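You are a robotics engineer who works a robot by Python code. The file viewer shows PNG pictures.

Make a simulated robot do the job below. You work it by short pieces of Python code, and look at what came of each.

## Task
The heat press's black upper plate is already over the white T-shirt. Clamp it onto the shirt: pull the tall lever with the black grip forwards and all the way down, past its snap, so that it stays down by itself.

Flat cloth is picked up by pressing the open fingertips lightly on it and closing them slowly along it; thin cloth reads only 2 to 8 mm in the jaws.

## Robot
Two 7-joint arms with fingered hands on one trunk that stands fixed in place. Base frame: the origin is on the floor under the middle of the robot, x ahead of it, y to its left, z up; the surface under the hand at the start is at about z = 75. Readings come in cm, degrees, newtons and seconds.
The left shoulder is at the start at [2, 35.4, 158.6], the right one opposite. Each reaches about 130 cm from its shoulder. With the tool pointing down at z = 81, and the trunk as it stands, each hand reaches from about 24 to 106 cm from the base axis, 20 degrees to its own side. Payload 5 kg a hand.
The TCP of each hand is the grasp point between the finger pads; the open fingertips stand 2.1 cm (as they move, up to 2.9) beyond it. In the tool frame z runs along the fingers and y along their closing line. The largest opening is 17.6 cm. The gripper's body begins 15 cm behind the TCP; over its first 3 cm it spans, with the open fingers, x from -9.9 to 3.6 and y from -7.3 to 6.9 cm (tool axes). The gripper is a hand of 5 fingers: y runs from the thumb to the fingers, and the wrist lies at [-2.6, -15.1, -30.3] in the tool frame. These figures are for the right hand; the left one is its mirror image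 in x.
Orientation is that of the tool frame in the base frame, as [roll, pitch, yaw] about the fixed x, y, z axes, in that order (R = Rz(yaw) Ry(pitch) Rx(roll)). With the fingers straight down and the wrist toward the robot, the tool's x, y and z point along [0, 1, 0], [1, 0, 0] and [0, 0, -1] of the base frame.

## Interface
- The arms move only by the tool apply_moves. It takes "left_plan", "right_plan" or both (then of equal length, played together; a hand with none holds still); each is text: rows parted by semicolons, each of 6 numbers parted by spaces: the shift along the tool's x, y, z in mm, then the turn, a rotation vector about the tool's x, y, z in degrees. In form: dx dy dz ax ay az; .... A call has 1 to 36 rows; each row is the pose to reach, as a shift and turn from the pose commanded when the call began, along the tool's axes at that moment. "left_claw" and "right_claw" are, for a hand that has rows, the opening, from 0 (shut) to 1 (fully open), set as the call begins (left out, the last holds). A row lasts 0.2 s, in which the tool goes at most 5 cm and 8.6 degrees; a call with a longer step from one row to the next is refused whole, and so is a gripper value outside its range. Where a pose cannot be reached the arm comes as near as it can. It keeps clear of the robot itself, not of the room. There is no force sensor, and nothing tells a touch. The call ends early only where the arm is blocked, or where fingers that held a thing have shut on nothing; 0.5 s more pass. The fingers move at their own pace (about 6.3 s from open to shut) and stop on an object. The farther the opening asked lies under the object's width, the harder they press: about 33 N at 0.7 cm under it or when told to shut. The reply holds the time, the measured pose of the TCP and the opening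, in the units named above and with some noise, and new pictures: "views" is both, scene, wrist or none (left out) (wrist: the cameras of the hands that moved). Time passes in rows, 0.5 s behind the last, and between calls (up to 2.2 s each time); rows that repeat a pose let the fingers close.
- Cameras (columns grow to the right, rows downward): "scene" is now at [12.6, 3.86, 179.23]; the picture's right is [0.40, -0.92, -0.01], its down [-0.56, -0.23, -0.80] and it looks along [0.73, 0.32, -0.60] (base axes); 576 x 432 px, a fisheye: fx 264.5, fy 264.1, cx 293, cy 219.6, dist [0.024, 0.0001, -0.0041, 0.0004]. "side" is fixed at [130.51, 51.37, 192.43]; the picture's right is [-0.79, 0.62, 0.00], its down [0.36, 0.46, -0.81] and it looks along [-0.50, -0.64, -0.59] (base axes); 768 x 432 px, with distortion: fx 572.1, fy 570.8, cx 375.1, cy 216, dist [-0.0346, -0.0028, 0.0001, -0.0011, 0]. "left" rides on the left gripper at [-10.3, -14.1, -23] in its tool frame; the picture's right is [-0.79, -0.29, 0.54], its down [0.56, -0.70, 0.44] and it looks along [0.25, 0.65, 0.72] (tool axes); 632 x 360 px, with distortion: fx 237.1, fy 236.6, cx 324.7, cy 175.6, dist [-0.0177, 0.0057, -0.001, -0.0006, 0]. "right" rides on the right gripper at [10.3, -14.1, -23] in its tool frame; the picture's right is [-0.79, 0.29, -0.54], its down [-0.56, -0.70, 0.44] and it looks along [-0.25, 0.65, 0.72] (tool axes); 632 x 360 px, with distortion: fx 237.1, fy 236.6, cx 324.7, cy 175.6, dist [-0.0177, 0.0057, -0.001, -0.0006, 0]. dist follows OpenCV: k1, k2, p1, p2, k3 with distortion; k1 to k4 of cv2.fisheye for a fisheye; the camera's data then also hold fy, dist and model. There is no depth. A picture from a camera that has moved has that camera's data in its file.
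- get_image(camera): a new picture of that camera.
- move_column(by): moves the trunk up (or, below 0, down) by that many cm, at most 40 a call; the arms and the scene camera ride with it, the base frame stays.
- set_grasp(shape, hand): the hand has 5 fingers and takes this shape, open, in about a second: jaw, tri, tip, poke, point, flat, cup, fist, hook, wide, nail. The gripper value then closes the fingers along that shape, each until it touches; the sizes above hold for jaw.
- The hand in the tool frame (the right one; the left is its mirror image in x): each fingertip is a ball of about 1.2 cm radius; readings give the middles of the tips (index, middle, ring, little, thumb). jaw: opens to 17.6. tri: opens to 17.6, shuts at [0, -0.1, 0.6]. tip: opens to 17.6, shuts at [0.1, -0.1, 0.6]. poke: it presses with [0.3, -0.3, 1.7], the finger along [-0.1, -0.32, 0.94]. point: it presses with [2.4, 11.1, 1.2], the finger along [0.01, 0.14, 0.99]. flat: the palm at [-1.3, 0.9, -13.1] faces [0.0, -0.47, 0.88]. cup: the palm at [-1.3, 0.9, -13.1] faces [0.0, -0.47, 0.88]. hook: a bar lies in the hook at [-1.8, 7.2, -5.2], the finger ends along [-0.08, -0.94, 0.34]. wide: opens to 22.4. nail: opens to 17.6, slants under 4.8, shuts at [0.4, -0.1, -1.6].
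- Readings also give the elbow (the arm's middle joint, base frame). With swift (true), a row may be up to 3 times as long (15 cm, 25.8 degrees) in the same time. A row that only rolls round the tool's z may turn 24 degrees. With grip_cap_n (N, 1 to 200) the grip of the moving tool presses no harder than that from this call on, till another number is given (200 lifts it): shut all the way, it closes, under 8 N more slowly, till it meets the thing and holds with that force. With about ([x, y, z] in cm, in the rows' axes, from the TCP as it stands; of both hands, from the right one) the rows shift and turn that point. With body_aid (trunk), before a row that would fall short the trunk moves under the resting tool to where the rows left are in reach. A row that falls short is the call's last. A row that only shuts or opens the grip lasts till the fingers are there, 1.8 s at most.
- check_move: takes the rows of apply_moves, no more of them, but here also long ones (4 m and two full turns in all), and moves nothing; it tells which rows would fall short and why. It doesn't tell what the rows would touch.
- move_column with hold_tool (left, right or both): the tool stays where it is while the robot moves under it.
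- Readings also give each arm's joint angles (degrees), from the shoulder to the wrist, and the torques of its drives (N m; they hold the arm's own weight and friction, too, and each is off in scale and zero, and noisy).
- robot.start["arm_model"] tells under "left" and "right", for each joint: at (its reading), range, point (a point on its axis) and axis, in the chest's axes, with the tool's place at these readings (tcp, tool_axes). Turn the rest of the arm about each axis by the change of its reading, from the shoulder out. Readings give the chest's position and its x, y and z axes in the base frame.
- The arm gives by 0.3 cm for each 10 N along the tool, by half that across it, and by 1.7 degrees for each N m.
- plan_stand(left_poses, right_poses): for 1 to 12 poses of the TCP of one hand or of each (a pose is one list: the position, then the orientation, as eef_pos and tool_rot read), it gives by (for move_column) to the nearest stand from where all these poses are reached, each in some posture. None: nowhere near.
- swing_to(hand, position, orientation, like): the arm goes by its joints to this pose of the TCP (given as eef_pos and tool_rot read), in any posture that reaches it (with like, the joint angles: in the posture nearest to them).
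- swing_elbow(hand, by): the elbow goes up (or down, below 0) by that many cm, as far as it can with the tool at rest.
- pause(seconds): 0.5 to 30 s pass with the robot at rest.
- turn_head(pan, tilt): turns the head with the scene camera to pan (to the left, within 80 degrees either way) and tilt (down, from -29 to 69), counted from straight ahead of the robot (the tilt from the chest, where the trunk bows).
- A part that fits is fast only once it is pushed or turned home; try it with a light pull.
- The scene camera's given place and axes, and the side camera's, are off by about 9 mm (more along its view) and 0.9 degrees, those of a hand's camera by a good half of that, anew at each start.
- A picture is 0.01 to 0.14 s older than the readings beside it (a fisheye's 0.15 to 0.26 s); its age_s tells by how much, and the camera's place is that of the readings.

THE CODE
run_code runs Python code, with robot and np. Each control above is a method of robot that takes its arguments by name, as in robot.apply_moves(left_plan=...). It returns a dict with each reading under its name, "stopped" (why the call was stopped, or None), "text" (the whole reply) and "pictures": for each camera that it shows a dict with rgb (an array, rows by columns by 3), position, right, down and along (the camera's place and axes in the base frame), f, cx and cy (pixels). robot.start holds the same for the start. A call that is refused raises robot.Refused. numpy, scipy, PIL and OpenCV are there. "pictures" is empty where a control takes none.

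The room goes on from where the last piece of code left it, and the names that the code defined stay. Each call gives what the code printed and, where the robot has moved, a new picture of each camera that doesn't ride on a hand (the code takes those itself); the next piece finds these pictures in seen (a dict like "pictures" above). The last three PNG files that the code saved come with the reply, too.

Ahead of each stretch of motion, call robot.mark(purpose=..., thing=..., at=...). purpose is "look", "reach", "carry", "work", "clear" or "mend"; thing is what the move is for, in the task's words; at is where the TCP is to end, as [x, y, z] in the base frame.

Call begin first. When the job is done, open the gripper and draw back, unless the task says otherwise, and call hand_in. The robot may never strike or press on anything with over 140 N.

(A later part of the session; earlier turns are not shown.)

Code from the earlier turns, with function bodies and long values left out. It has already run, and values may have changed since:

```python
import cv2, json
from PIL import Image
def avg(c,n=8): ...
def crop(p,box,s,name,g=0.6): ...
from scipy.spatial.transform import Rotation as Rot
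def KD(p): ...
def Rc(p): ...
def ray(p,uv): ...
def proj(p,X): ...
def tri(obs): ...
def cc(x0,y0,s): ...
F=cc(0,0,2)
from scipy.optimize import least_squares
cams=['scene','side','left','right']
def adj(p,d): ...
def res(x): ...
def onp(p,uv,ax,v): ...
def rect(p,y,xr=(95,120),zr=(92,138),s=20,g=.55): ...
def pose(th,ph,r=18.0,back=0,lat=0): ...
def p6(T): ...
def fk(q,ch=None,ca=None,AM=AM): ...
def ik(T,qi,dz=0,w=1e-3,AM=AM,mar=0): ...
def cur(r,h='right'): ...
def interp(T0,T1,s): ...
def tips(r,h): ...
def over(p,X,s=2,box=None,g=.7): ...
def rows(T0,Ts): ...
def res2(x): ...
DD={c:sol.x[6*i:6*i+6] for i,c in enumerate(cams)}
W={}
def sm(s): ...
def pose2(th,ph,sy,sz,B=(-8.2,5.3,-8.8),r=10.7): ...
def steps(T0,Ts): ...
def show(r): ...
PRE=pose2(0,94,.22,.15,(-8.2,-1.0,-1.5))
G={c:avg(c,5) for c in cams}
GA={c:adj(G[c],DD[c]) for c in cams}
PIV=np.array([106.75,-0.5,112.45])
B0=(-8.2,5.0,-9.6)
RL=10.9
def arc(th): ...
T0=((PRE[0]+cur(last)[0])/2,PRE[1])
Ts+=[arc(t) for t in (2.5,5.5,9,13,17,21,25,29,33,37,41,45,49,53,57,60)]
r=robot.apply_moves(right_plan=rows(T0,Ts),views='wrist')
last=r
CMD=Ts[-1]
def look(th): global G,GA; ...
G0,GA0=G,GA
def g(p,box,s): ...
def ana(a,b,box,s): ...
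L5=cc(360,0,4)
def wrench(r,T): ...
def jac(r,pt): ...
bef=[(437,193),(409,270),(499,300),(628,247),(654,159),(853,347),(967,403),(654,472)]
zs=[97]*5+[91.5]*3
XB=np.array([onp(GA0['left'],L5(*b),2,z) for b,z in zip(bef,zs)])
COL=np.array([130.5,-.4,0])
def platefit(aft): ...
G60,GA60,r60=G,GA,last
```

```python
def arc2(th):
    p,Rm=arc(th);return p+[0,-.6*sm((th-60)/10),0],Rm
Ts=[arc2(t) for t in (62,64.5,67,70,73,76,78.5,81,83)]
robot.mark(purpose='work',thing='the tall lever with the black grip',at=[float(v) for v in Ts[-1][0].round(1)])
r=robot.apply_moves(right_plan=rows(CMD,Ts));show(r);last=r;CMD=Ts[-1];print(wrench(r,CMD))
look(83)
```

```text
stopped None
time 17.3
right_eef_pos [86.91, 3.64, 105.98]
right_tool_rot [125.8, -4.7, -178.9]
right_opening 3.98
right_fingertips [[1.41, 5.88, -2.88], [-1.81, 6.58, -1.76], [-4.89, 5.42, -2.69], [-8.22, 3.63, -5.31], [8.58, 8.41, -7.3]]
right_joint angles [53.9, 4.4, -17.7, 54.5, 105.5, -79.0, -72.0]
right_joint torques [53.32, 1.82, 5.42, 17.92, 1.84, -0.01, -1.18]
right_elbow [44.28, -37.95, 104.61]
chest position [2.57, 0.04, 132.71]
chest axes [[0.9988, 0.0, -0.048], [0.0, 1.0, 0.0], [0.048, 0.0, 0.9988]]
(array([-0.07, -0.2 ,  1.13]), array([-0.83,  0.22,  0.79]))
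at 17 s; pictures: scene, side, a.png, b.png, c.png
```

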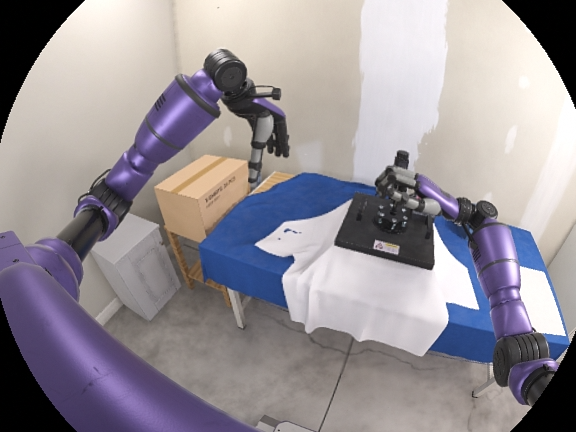

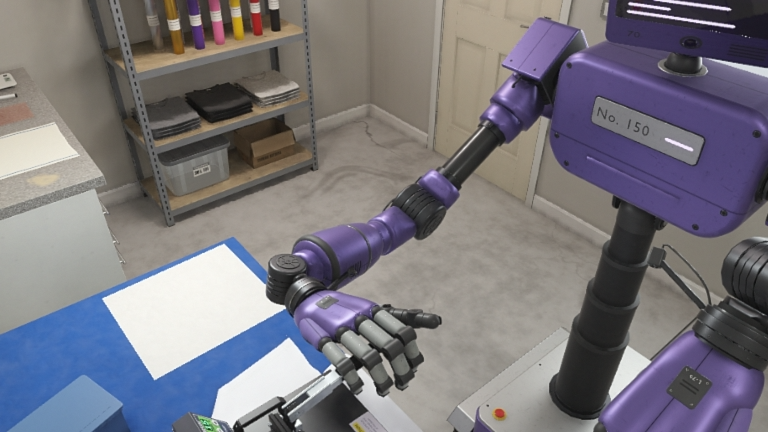

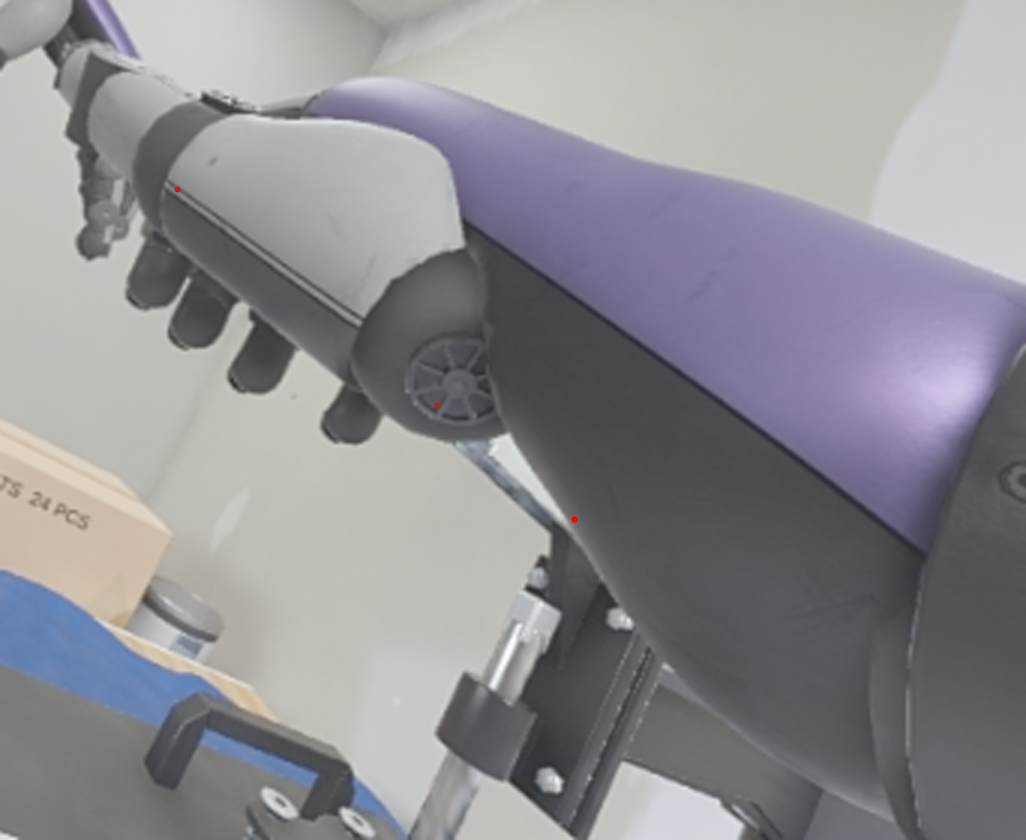

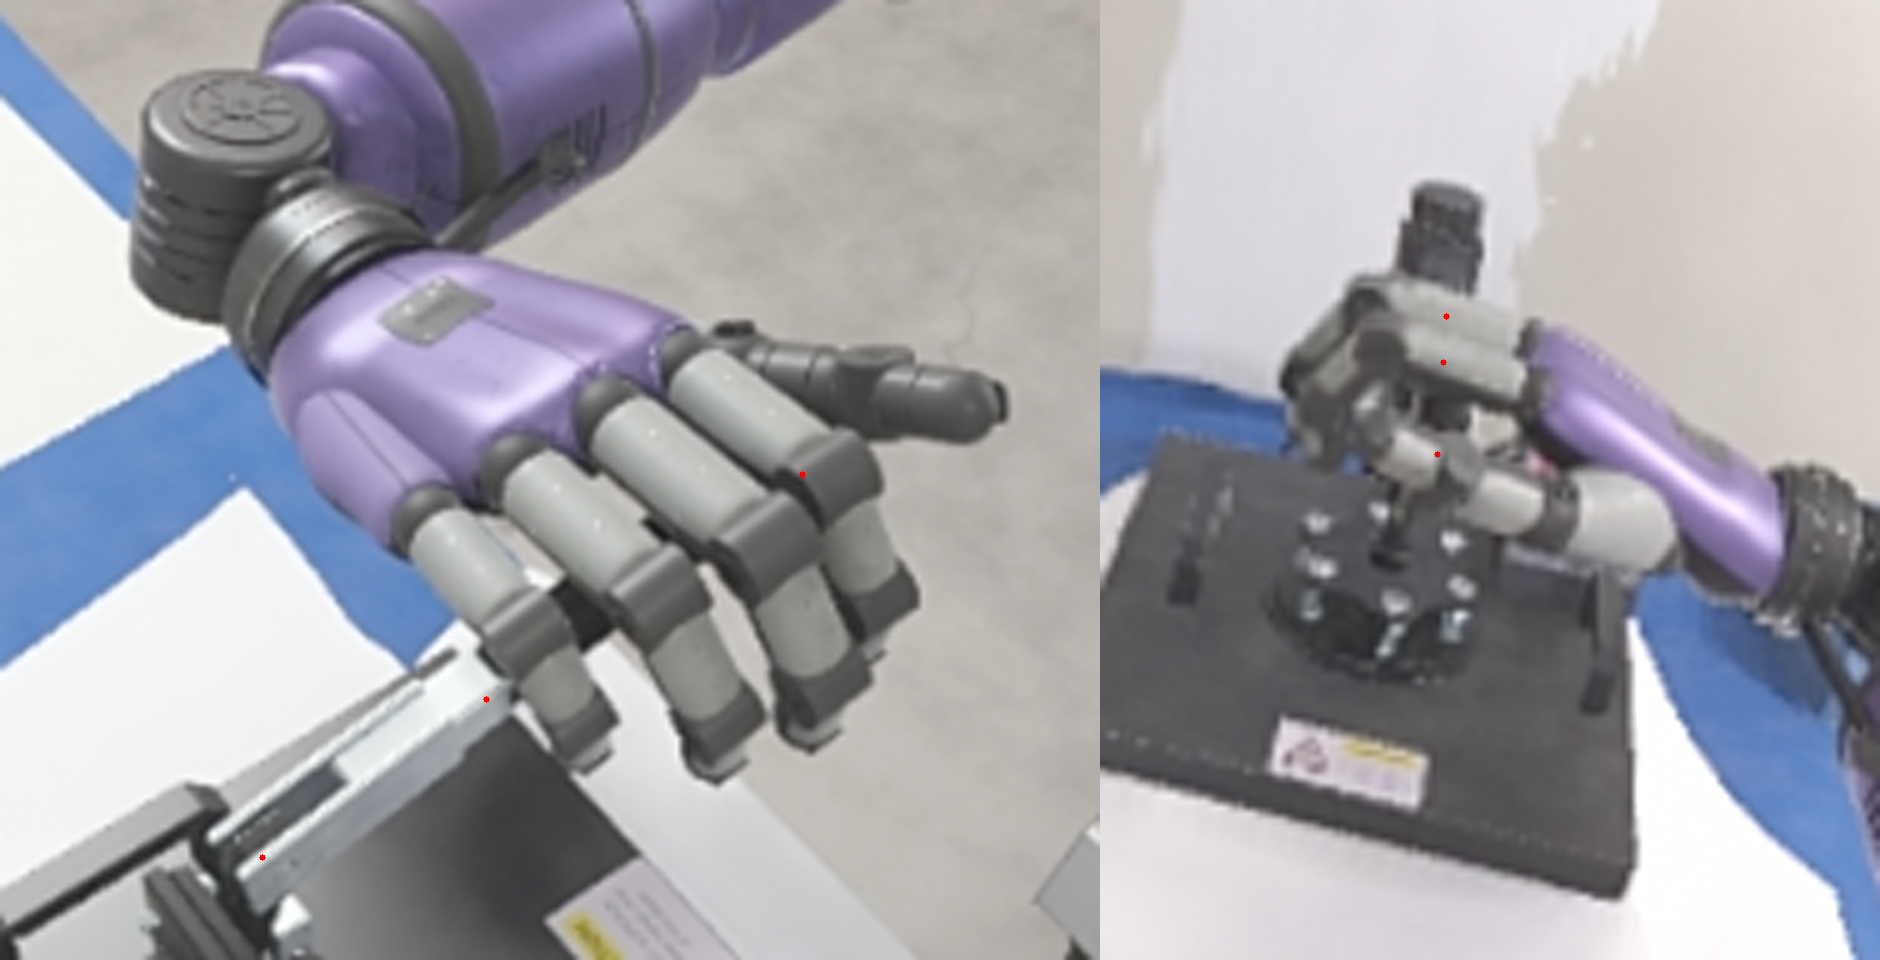

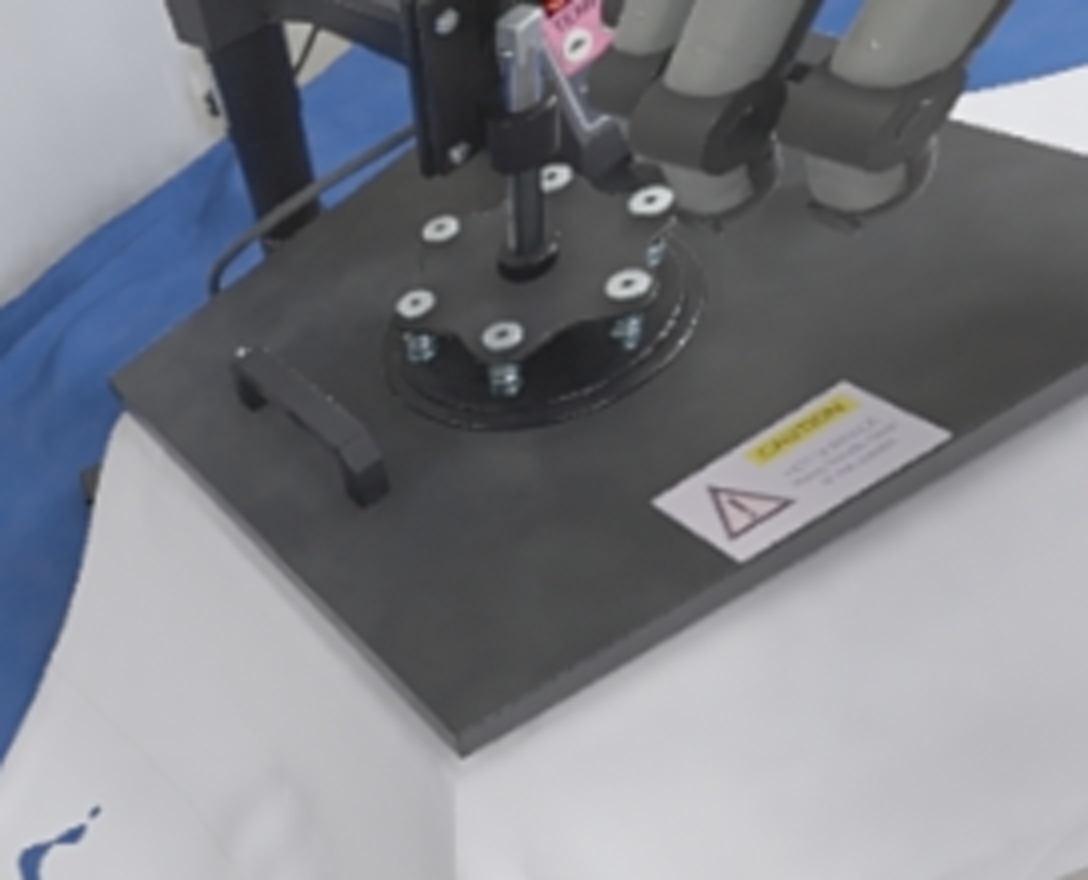

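```python
print(platefit([(440,228),(415,303),(502,335),(628,284),(650,200),(843,381),(952,434),(651,501)]))
def bgshift(a,b,box):
    A=np.array(a['rgb']).mean(2)[box[1]:box[3],box[0]:box[2]].astype(np.float32);B=np.array(b['rgb']).mean(2)[box[1]:box[3],box[0]:box[2]].astype(np.float32)
    return cv2.findTransformECC(A,B,np.eye(2,3,dtype=np.float32),cv2.MOTION_TRANSLATION)[1][:,2]
print(bgshift(G0['left'],G['left'],(330,200,520,320)))
G83,GA83,r83=G,GA,last
Image.fromarray(np.vstack([rect(x['side'],1.0,(80,112),(105,124),24,.8) for x in (GA60,GA83)])).save('a.png')
over(GA['right'],[],10,(430,215,530,320),.5).save('b.png')
Image.fromarray(ana(G0['side'],G['side'],(160,330,440,432),5)).save('c.png')
```

```text
(array([ 0.14, -2.5 ]), np.float64(0.9929701914115157))
[ 0.   -0.19]
at 17 s; pictures: a.png, b.png, c.png
```

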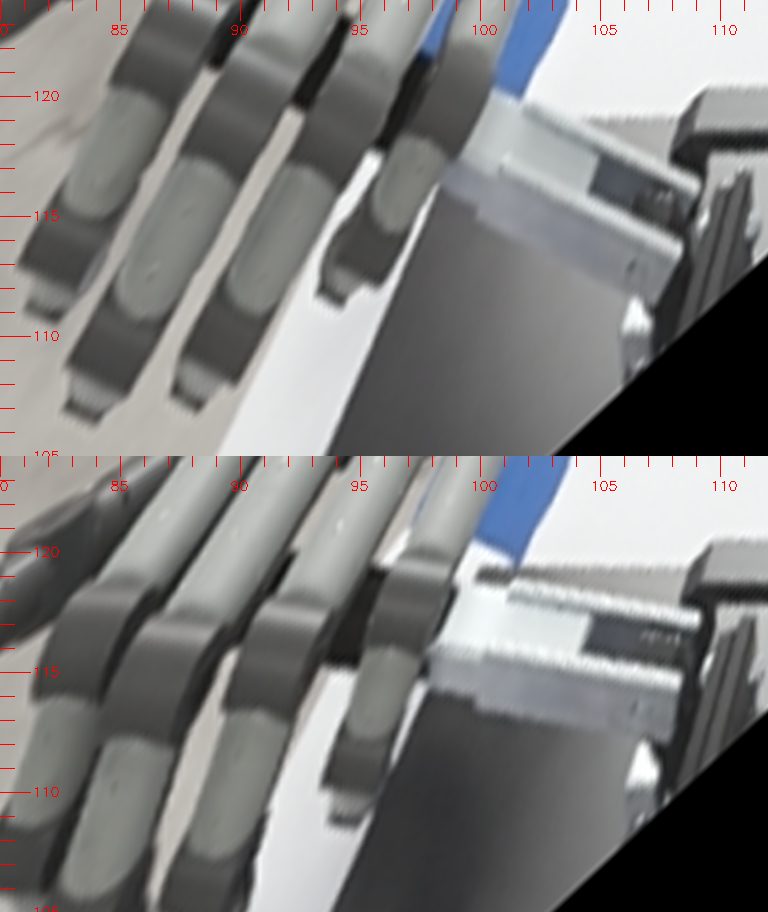

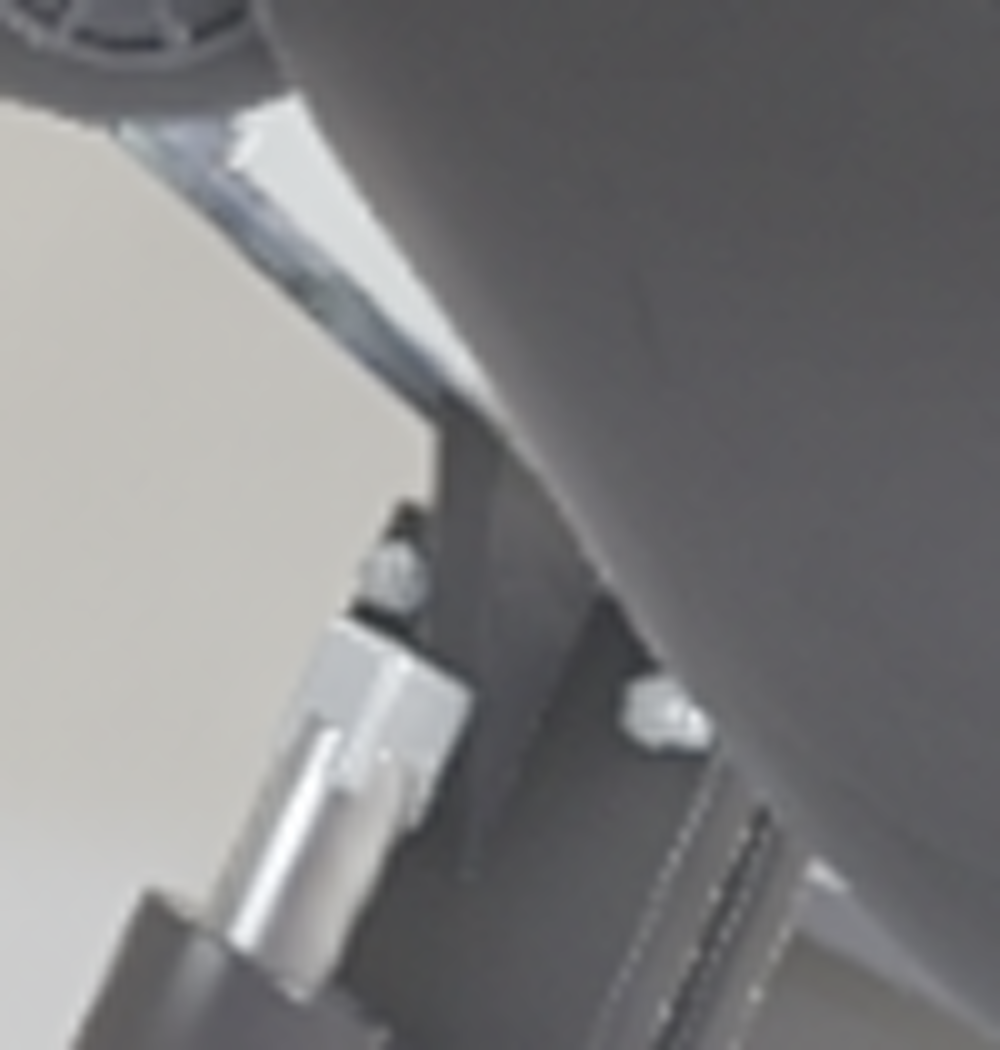

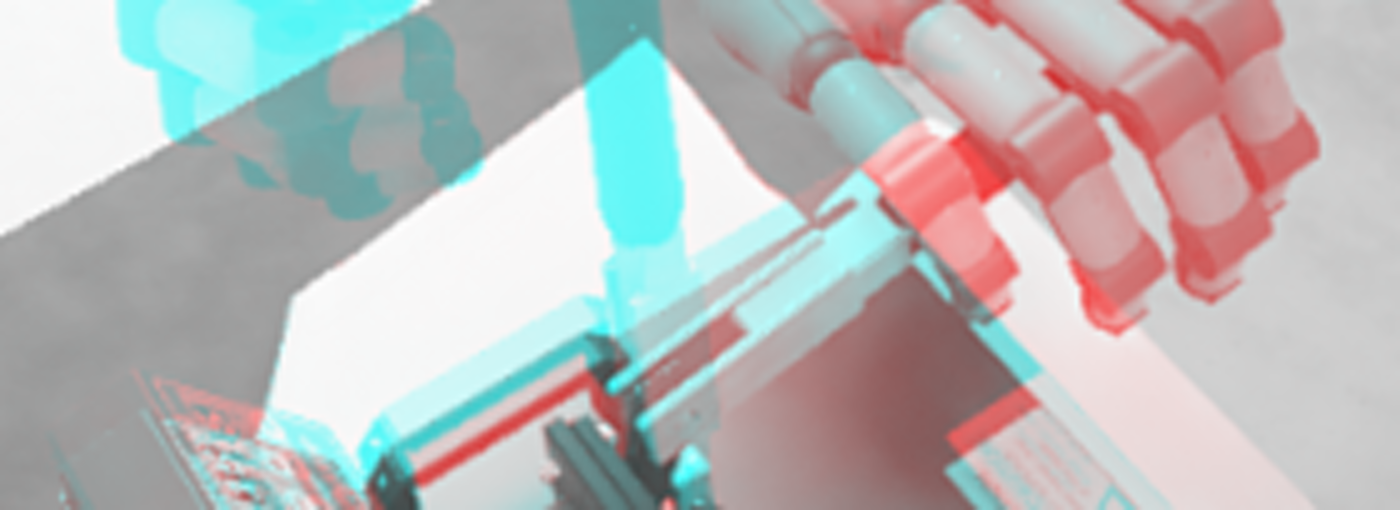

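```python
Ts=[arc2(t) for t in (84.5,86,87.5,89,90)]
robot.mark(purpose='work',thing='the tall lever with the black grip',at=[float(v) for v in Ts[-1][0].round(1)])
r=robot.apply_moves(right_plan=rows(CMD,Ts));show(r);last=r;CMD=Ts[-1];print(wrench(r,CMD))
look(90);G90,GA90,r90=G,GA,last
Image.fromarray(np.vstack([rect(x['side'],1.0,(80,112),(105,124),24,.8) for x in (GA83,GA90)])).save('c.png')
```

```text
stopped None
time 18.9
right_eef_pos [87.91, 3.54, 104.26]
right_tool_rot [126.6, 1.4, -178.9]
right_opening 4.01
right_fingertips [[1.39, 6.08, -2.9], [-1.81, 6.58, -1.76], [-4.89, 5.42, -2.69], [-8.28, 3.7, -5.33], [8.58, 8.41, -7.3]]
right_joint angles [54.2, 4.0, -17.5, 52.5, 104.7, -79.7, -79.5]
right_joint torques [41.25, 0.87, 0.87, 13.61, -2.01, -0.47, -2.12]
right_elbow [44.57, -37.59, 104.58]
chest position [2.67, 0.02, 132.54]
chest axes [[0.9989, 0.0, -0.0473], [0.0, 1.0, 0.0], [0.0473, 0.0, 0.9989]]
(array([-0.14, -0.3 ,  1.77]), array([-1.6 ,  1.11,  0.67]))
at 19 s; pictures: scene, side, a.png, b.png, c.png
```

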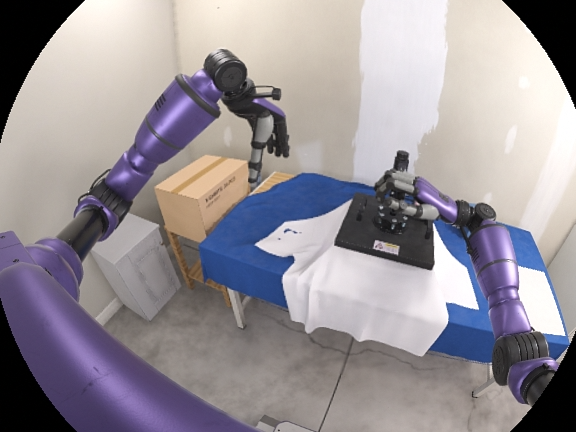

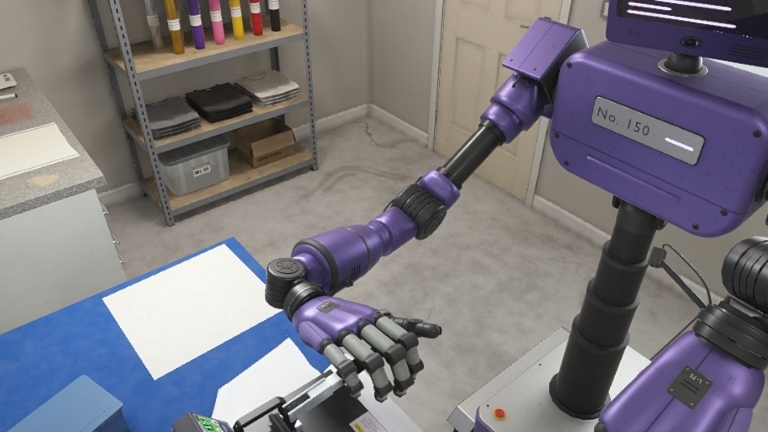

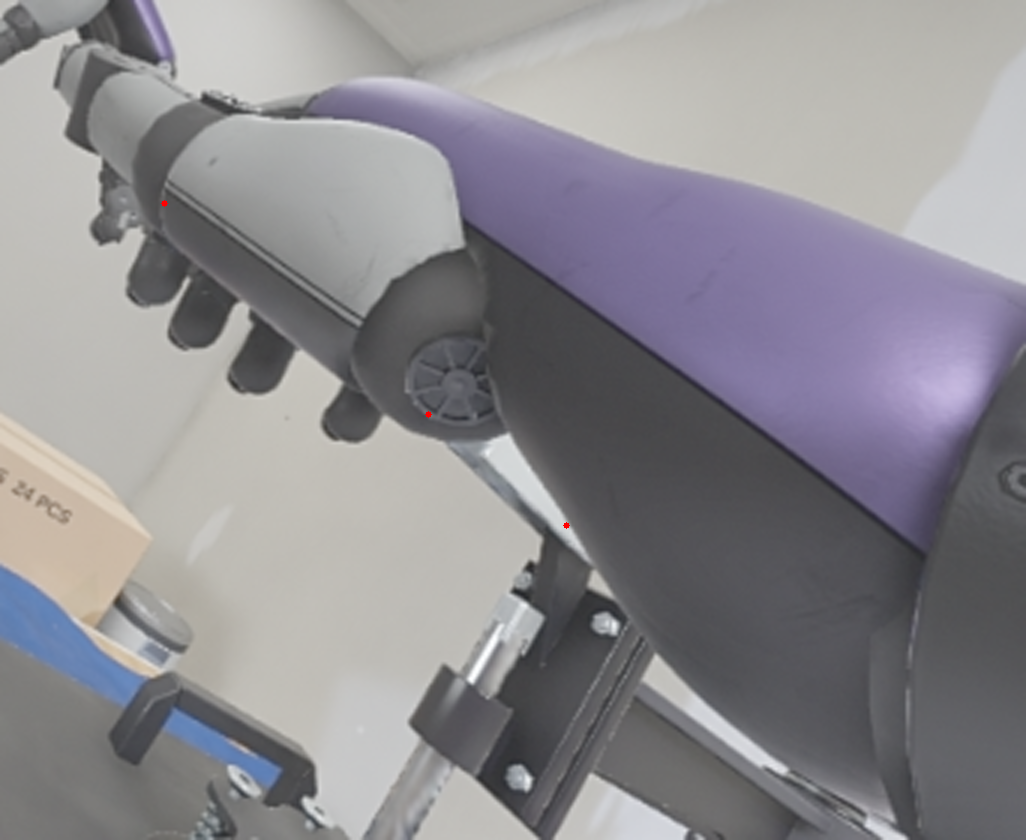

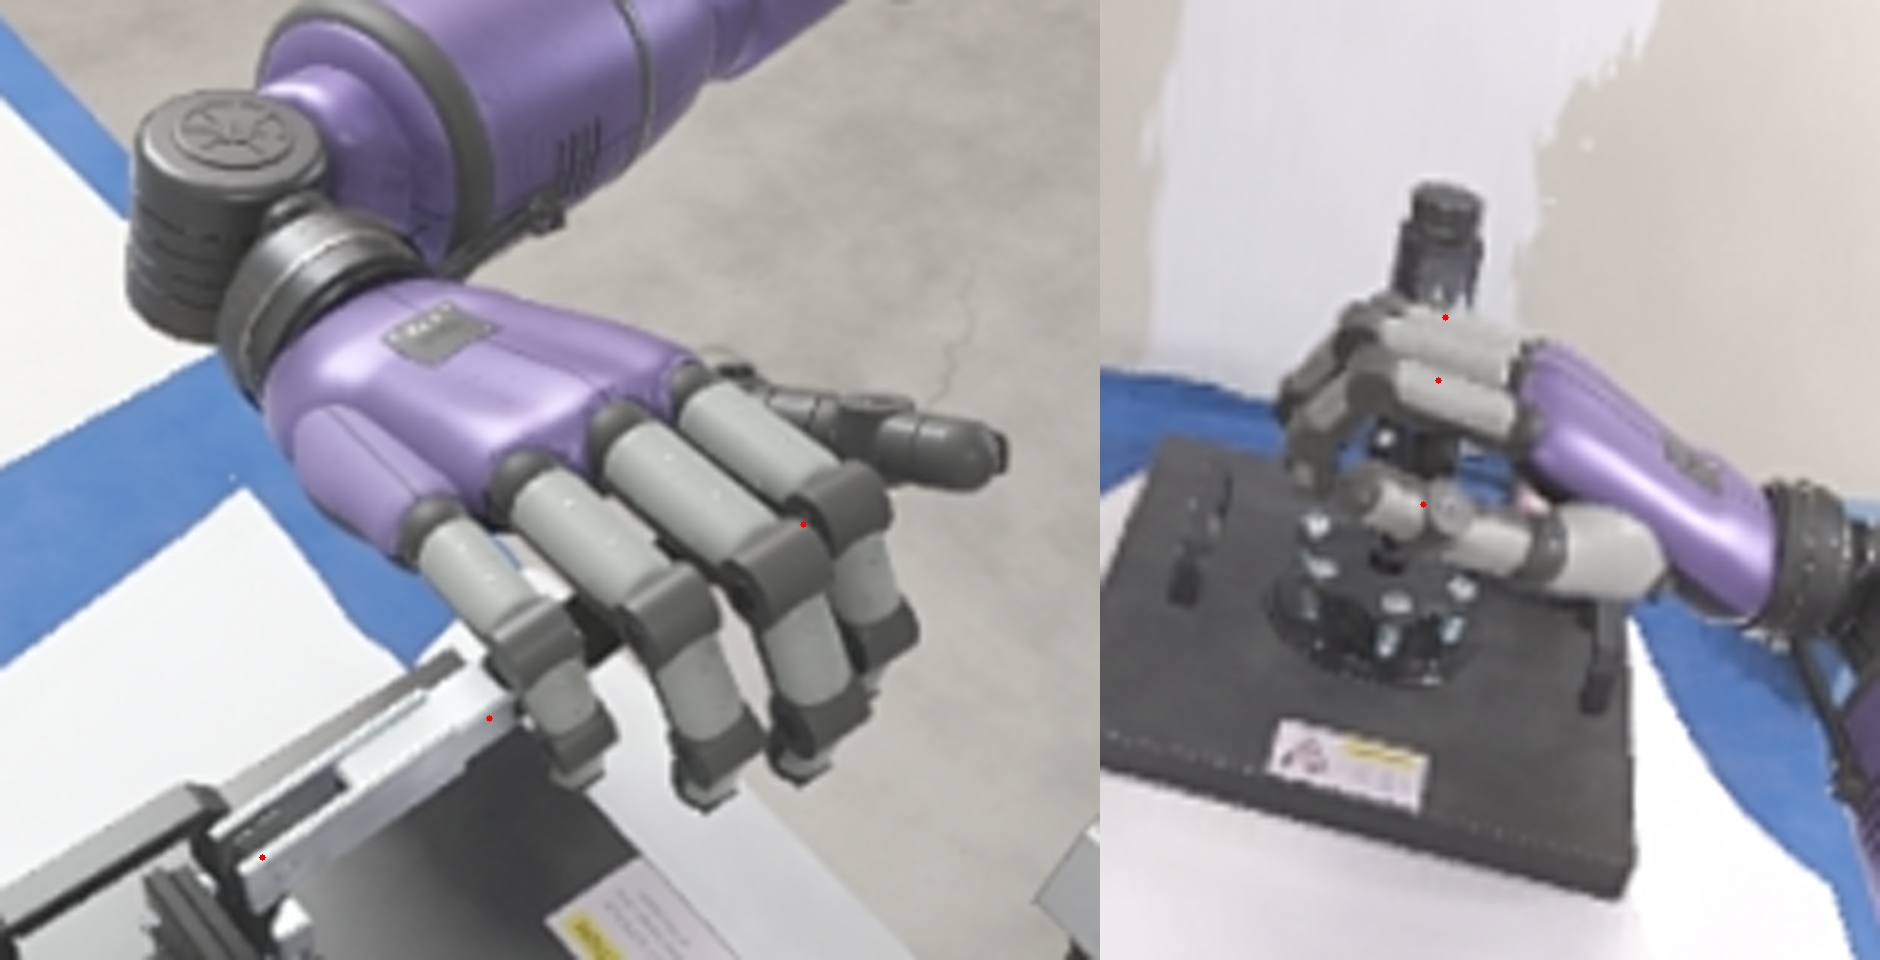

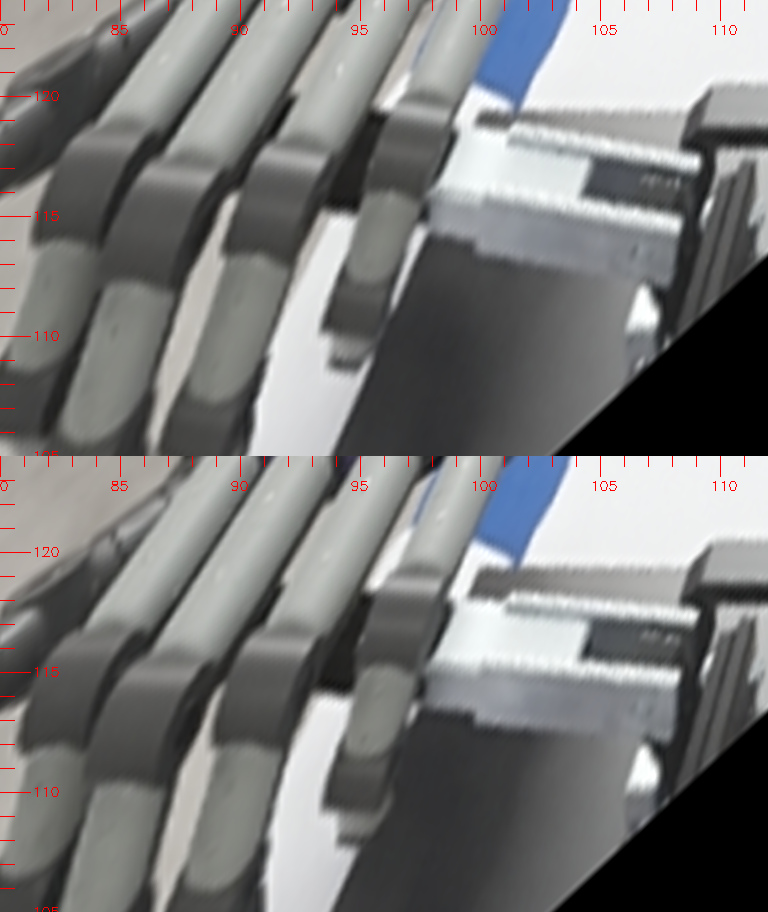

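```python
Ts=[arc2(t) for t in (91.5,93,94.5,96,97.5)]
robot.mark(purpose='work',thing='the tall lever with the black grip',at=[float(v) for v in Ts[-1][0].round(1)])
r=robot.apply_moves(right_plan=rows(CMD,Ts));show(r);last=r;CMD=Ts[-1];print(wrench(r,CMD))
look(97.5);G97,GA97,r97=G,GA,last
Image.fromarray(np.vstack([rect(x['side'],1.0,(80,112),(103,122),24,.8) for x in (GA90,GA97)])).save('c.png')
```

```text
stopped stopped in row 5 (right hand): the arm was blocked; the commanded pose is now the measured one
time 20.4
right_eef_pos [88.97, 3.38, 104.58]
right_tool_rot [128.7, 5.1, -178.9]
right_opening 3.97
right_fingertips [[1.46, 4.98, -2.93], [-1.81, 6.58, -1.76], [-4.89, 5.42, -2.69], [-8.28, 3.7, -5.33], [8.58, 8.41, -7.3]]
right_joint angles [55.8, 4.0, -17.6, 52.2, 102.6, -80.1, -81.6]
right_joint torques [56.23, -0.93, 7.74, 21.66, 4.88, -0.57, -1.44]
right_elbow [45.39, -37.81, 105.75]
chest position [2.78, 0.02, 132.61]
chest axes [[0.9988, 0.0, -0.0484], [0.0, 1.0, -0.0004], [0.0484, 0.0004, 0.9988]]
(array([-0.54, -0.46,  4.44]), array([-3.67,  4.88,  0.24]))
at 20 s; pictures: scene, side, a.png, b.png, c.png
```

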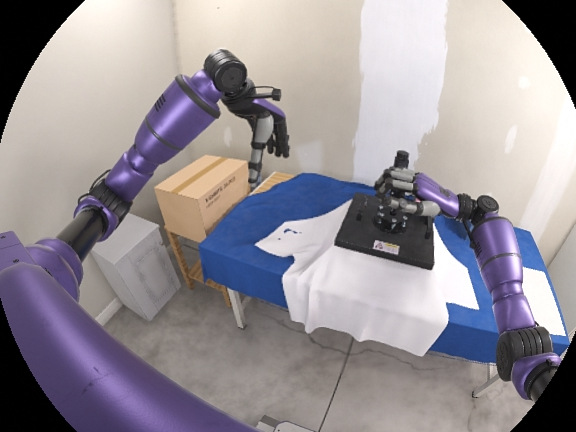

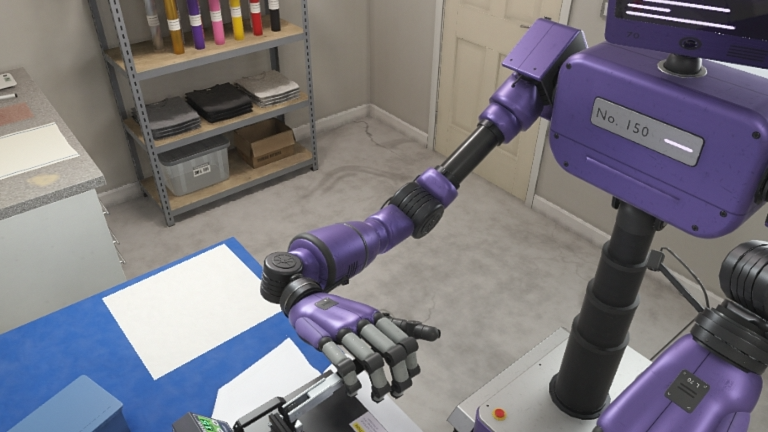

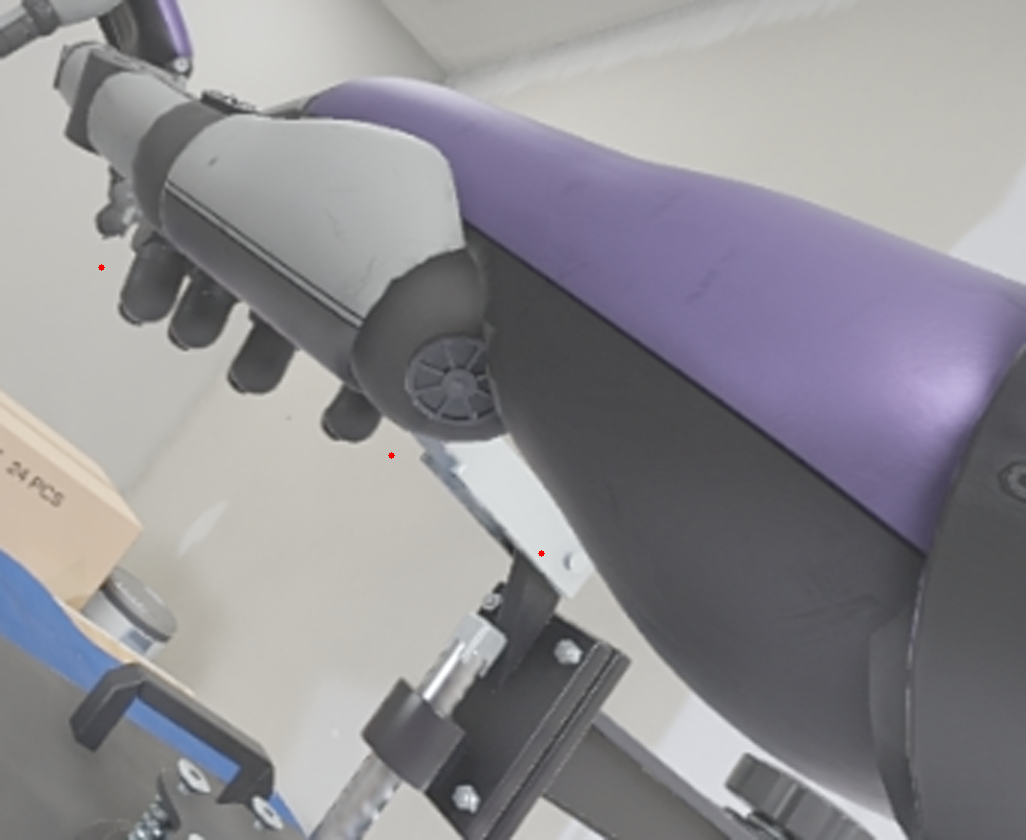

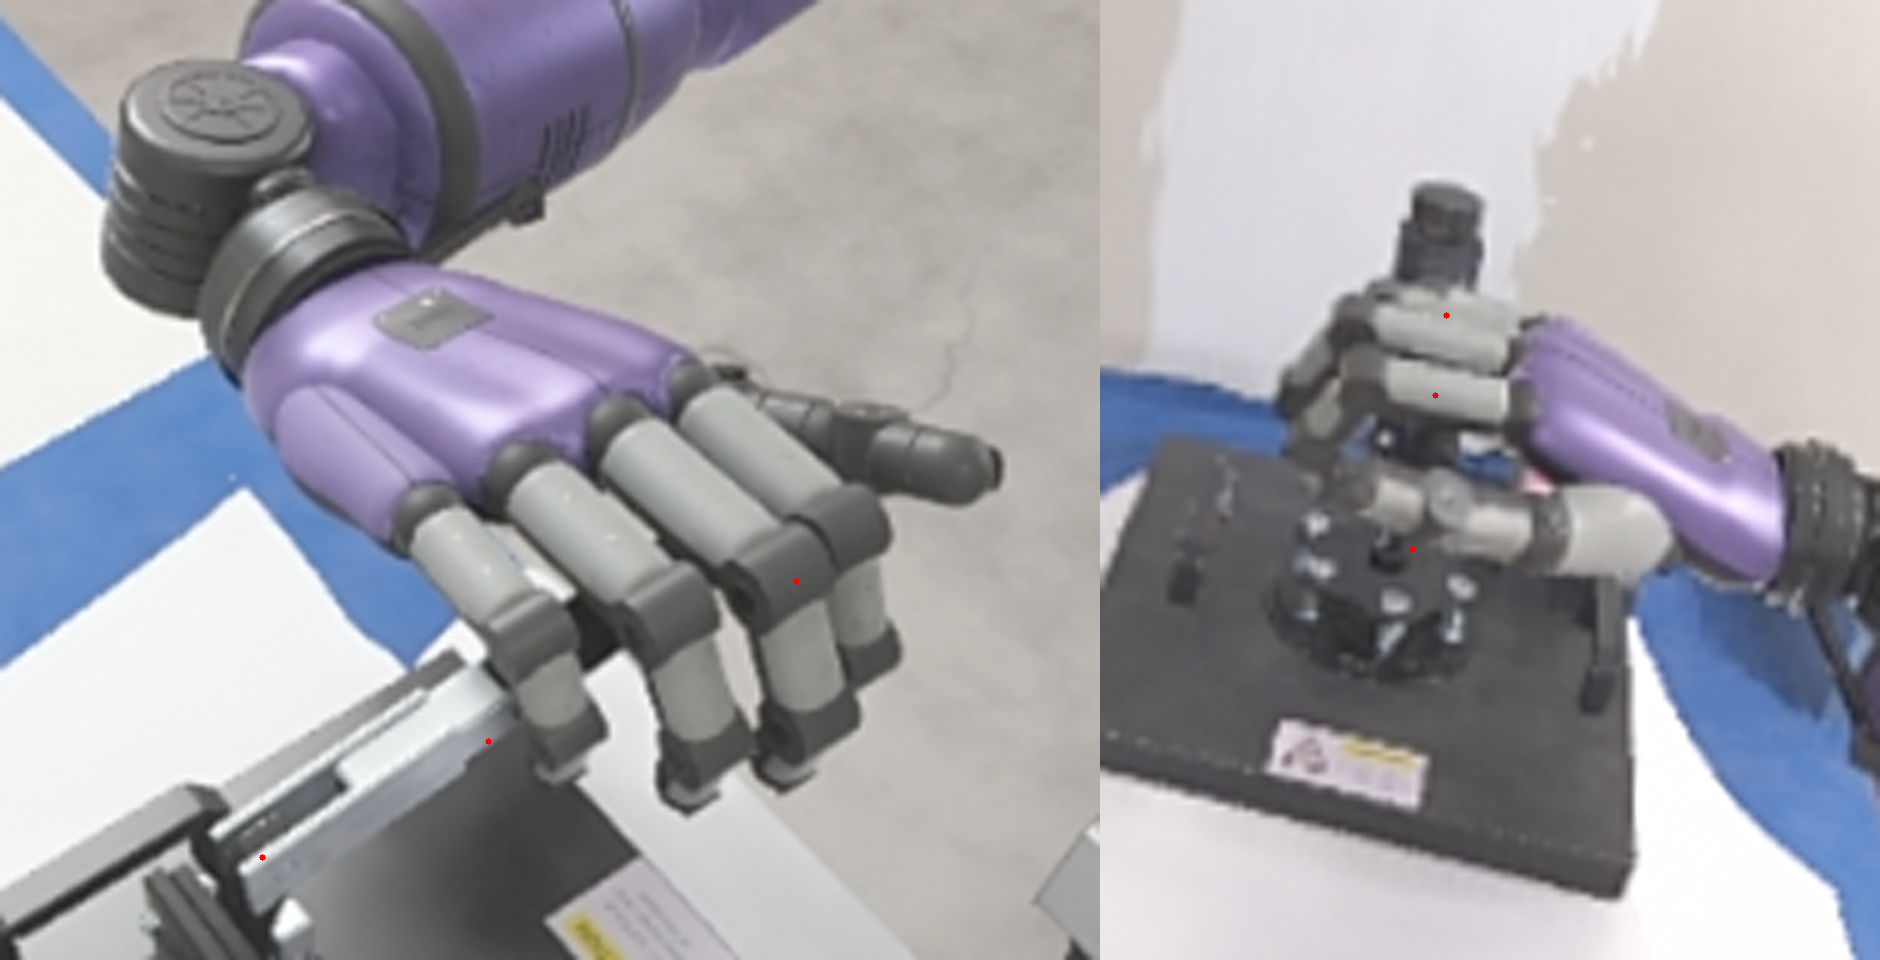

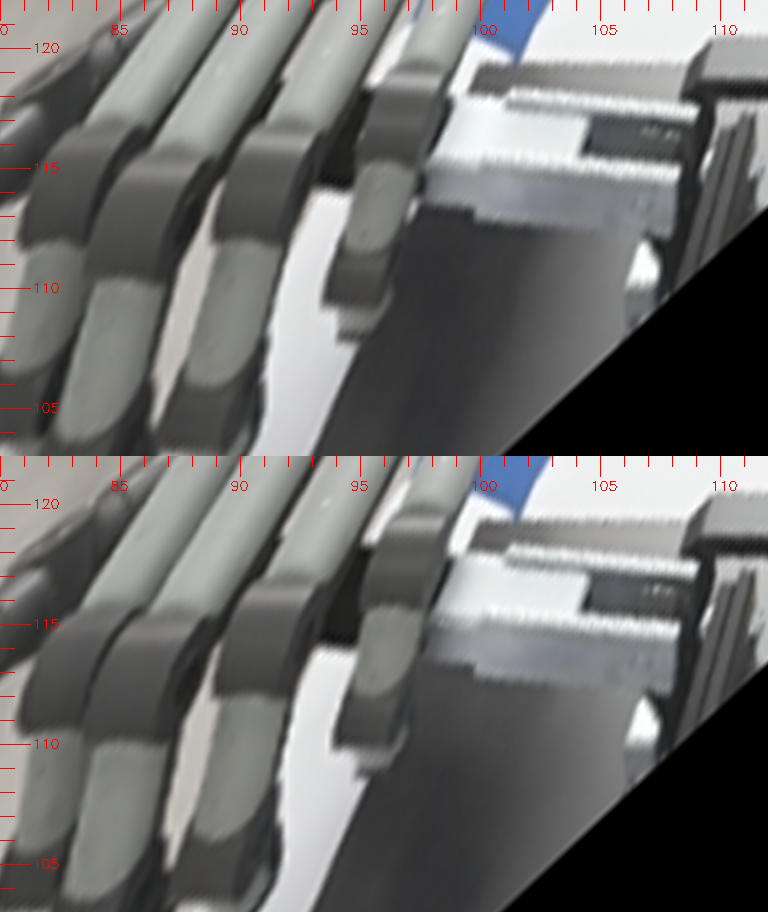

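```python
Image.fromarray(np.vstack([ana(G83['side'],G90['side'],(255,362,385,432),7),ana(G90['side'],G97['side'],(255,362,385,432),7)])).save('a.png')
def ang(x):
    im=rect(x['side'],1.0,(80,112),(103,122),24,1.0).astype(float).mean(2)
    us=np.arange(500,665,4);vs=[]
    for u in us:
        col=im[135:205,u-2:u+3].mean(1);d=-np.gradient(col);k=np.argmax(d[:62]);w=np.clip(d[max(k-5,0):k+6],0,None)
        vs.append(135+(w*np.arange(max(k-5,0),k+6)).sum()/w.sum())
    c=np.polyfit(us,vs,1);return round(90-np.degrees(np.arctan(c[0])),2),np.polyval(c,[500,640]).round(2),np.std(np.polyval(c,us)-vs).round(2)
for x in (GA83,GA90,GA97): print(ang(x))
for a,b in((G83,G90),(G90,G97)):
    print('lever',bgshift(a['side'],b['side'],(302,388,322,402)),'label',bgshift(a['side'],b['side'],(350,408,395,432)),'bracket',bgshift(a['side'],b['side'],(262,414,284,432)))
Image.fromarray(np.hstack([rect(x['right'],-1.3,(98,113),(96,118),40,.5) for x in (GA83,GA90,GA97)])).save('b.png')
over(GA97['right'],[],9,(405,215,515,330),.5).save('c.png')
for r_ in (r60,r83,r90,r97):
    p,Rm=cur(r_);print([(p+Rm@np.array(v)).round(2) for v in([-8.2,5,-9.6],[1.4,5.4,-9.8])],r_['right_joint torques'])
```

```text
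(np.float64(78.58), array([149.44, 177.72]), np.float64(1.04))
(np.float64(83.54), array([162.02, 177.88]), np.float64(1.24))
(np.float64(85.54), array([164.69, 175.62]), np.float64(6.48))
lever [0.54 0.86] label [ 0.08 -0.01] bracket [0.04 0.  ]
lever [0.04 0.15] label [0.05 0.11] bracket [0.08 0.11]
[array([ 97.36,  -0.46, 118.06]), array([ 88.96,  -0.53, 122.74])] [65.58, -3.49, 12.97, 24.37, 6.95, 2.12, -0.69]
[array([ 95.97,  -1.05, 114.95]), array([ 86.44,  -1.16, 116.17])] [53.32, 1.82, 5.42, 17.92, 1.84, -0.01, -1.18]
[array([ 95.96,  -1.03, 114.2 ]), array([ 86.35,  -1.14, 114.4 ])] [41.25, 0.87, 0.87, 13.61, -2.01, -0.47, -2.12]
[array([ 96.34,  -0.85, 115.17]), array([ 86.74,  -0.94, 114.76])] [56.23, -0.93, 7.74, 21.66, 4.88, -0.57, -1.44]
at 20 s; pictures: a.png, b.png, c.png
```

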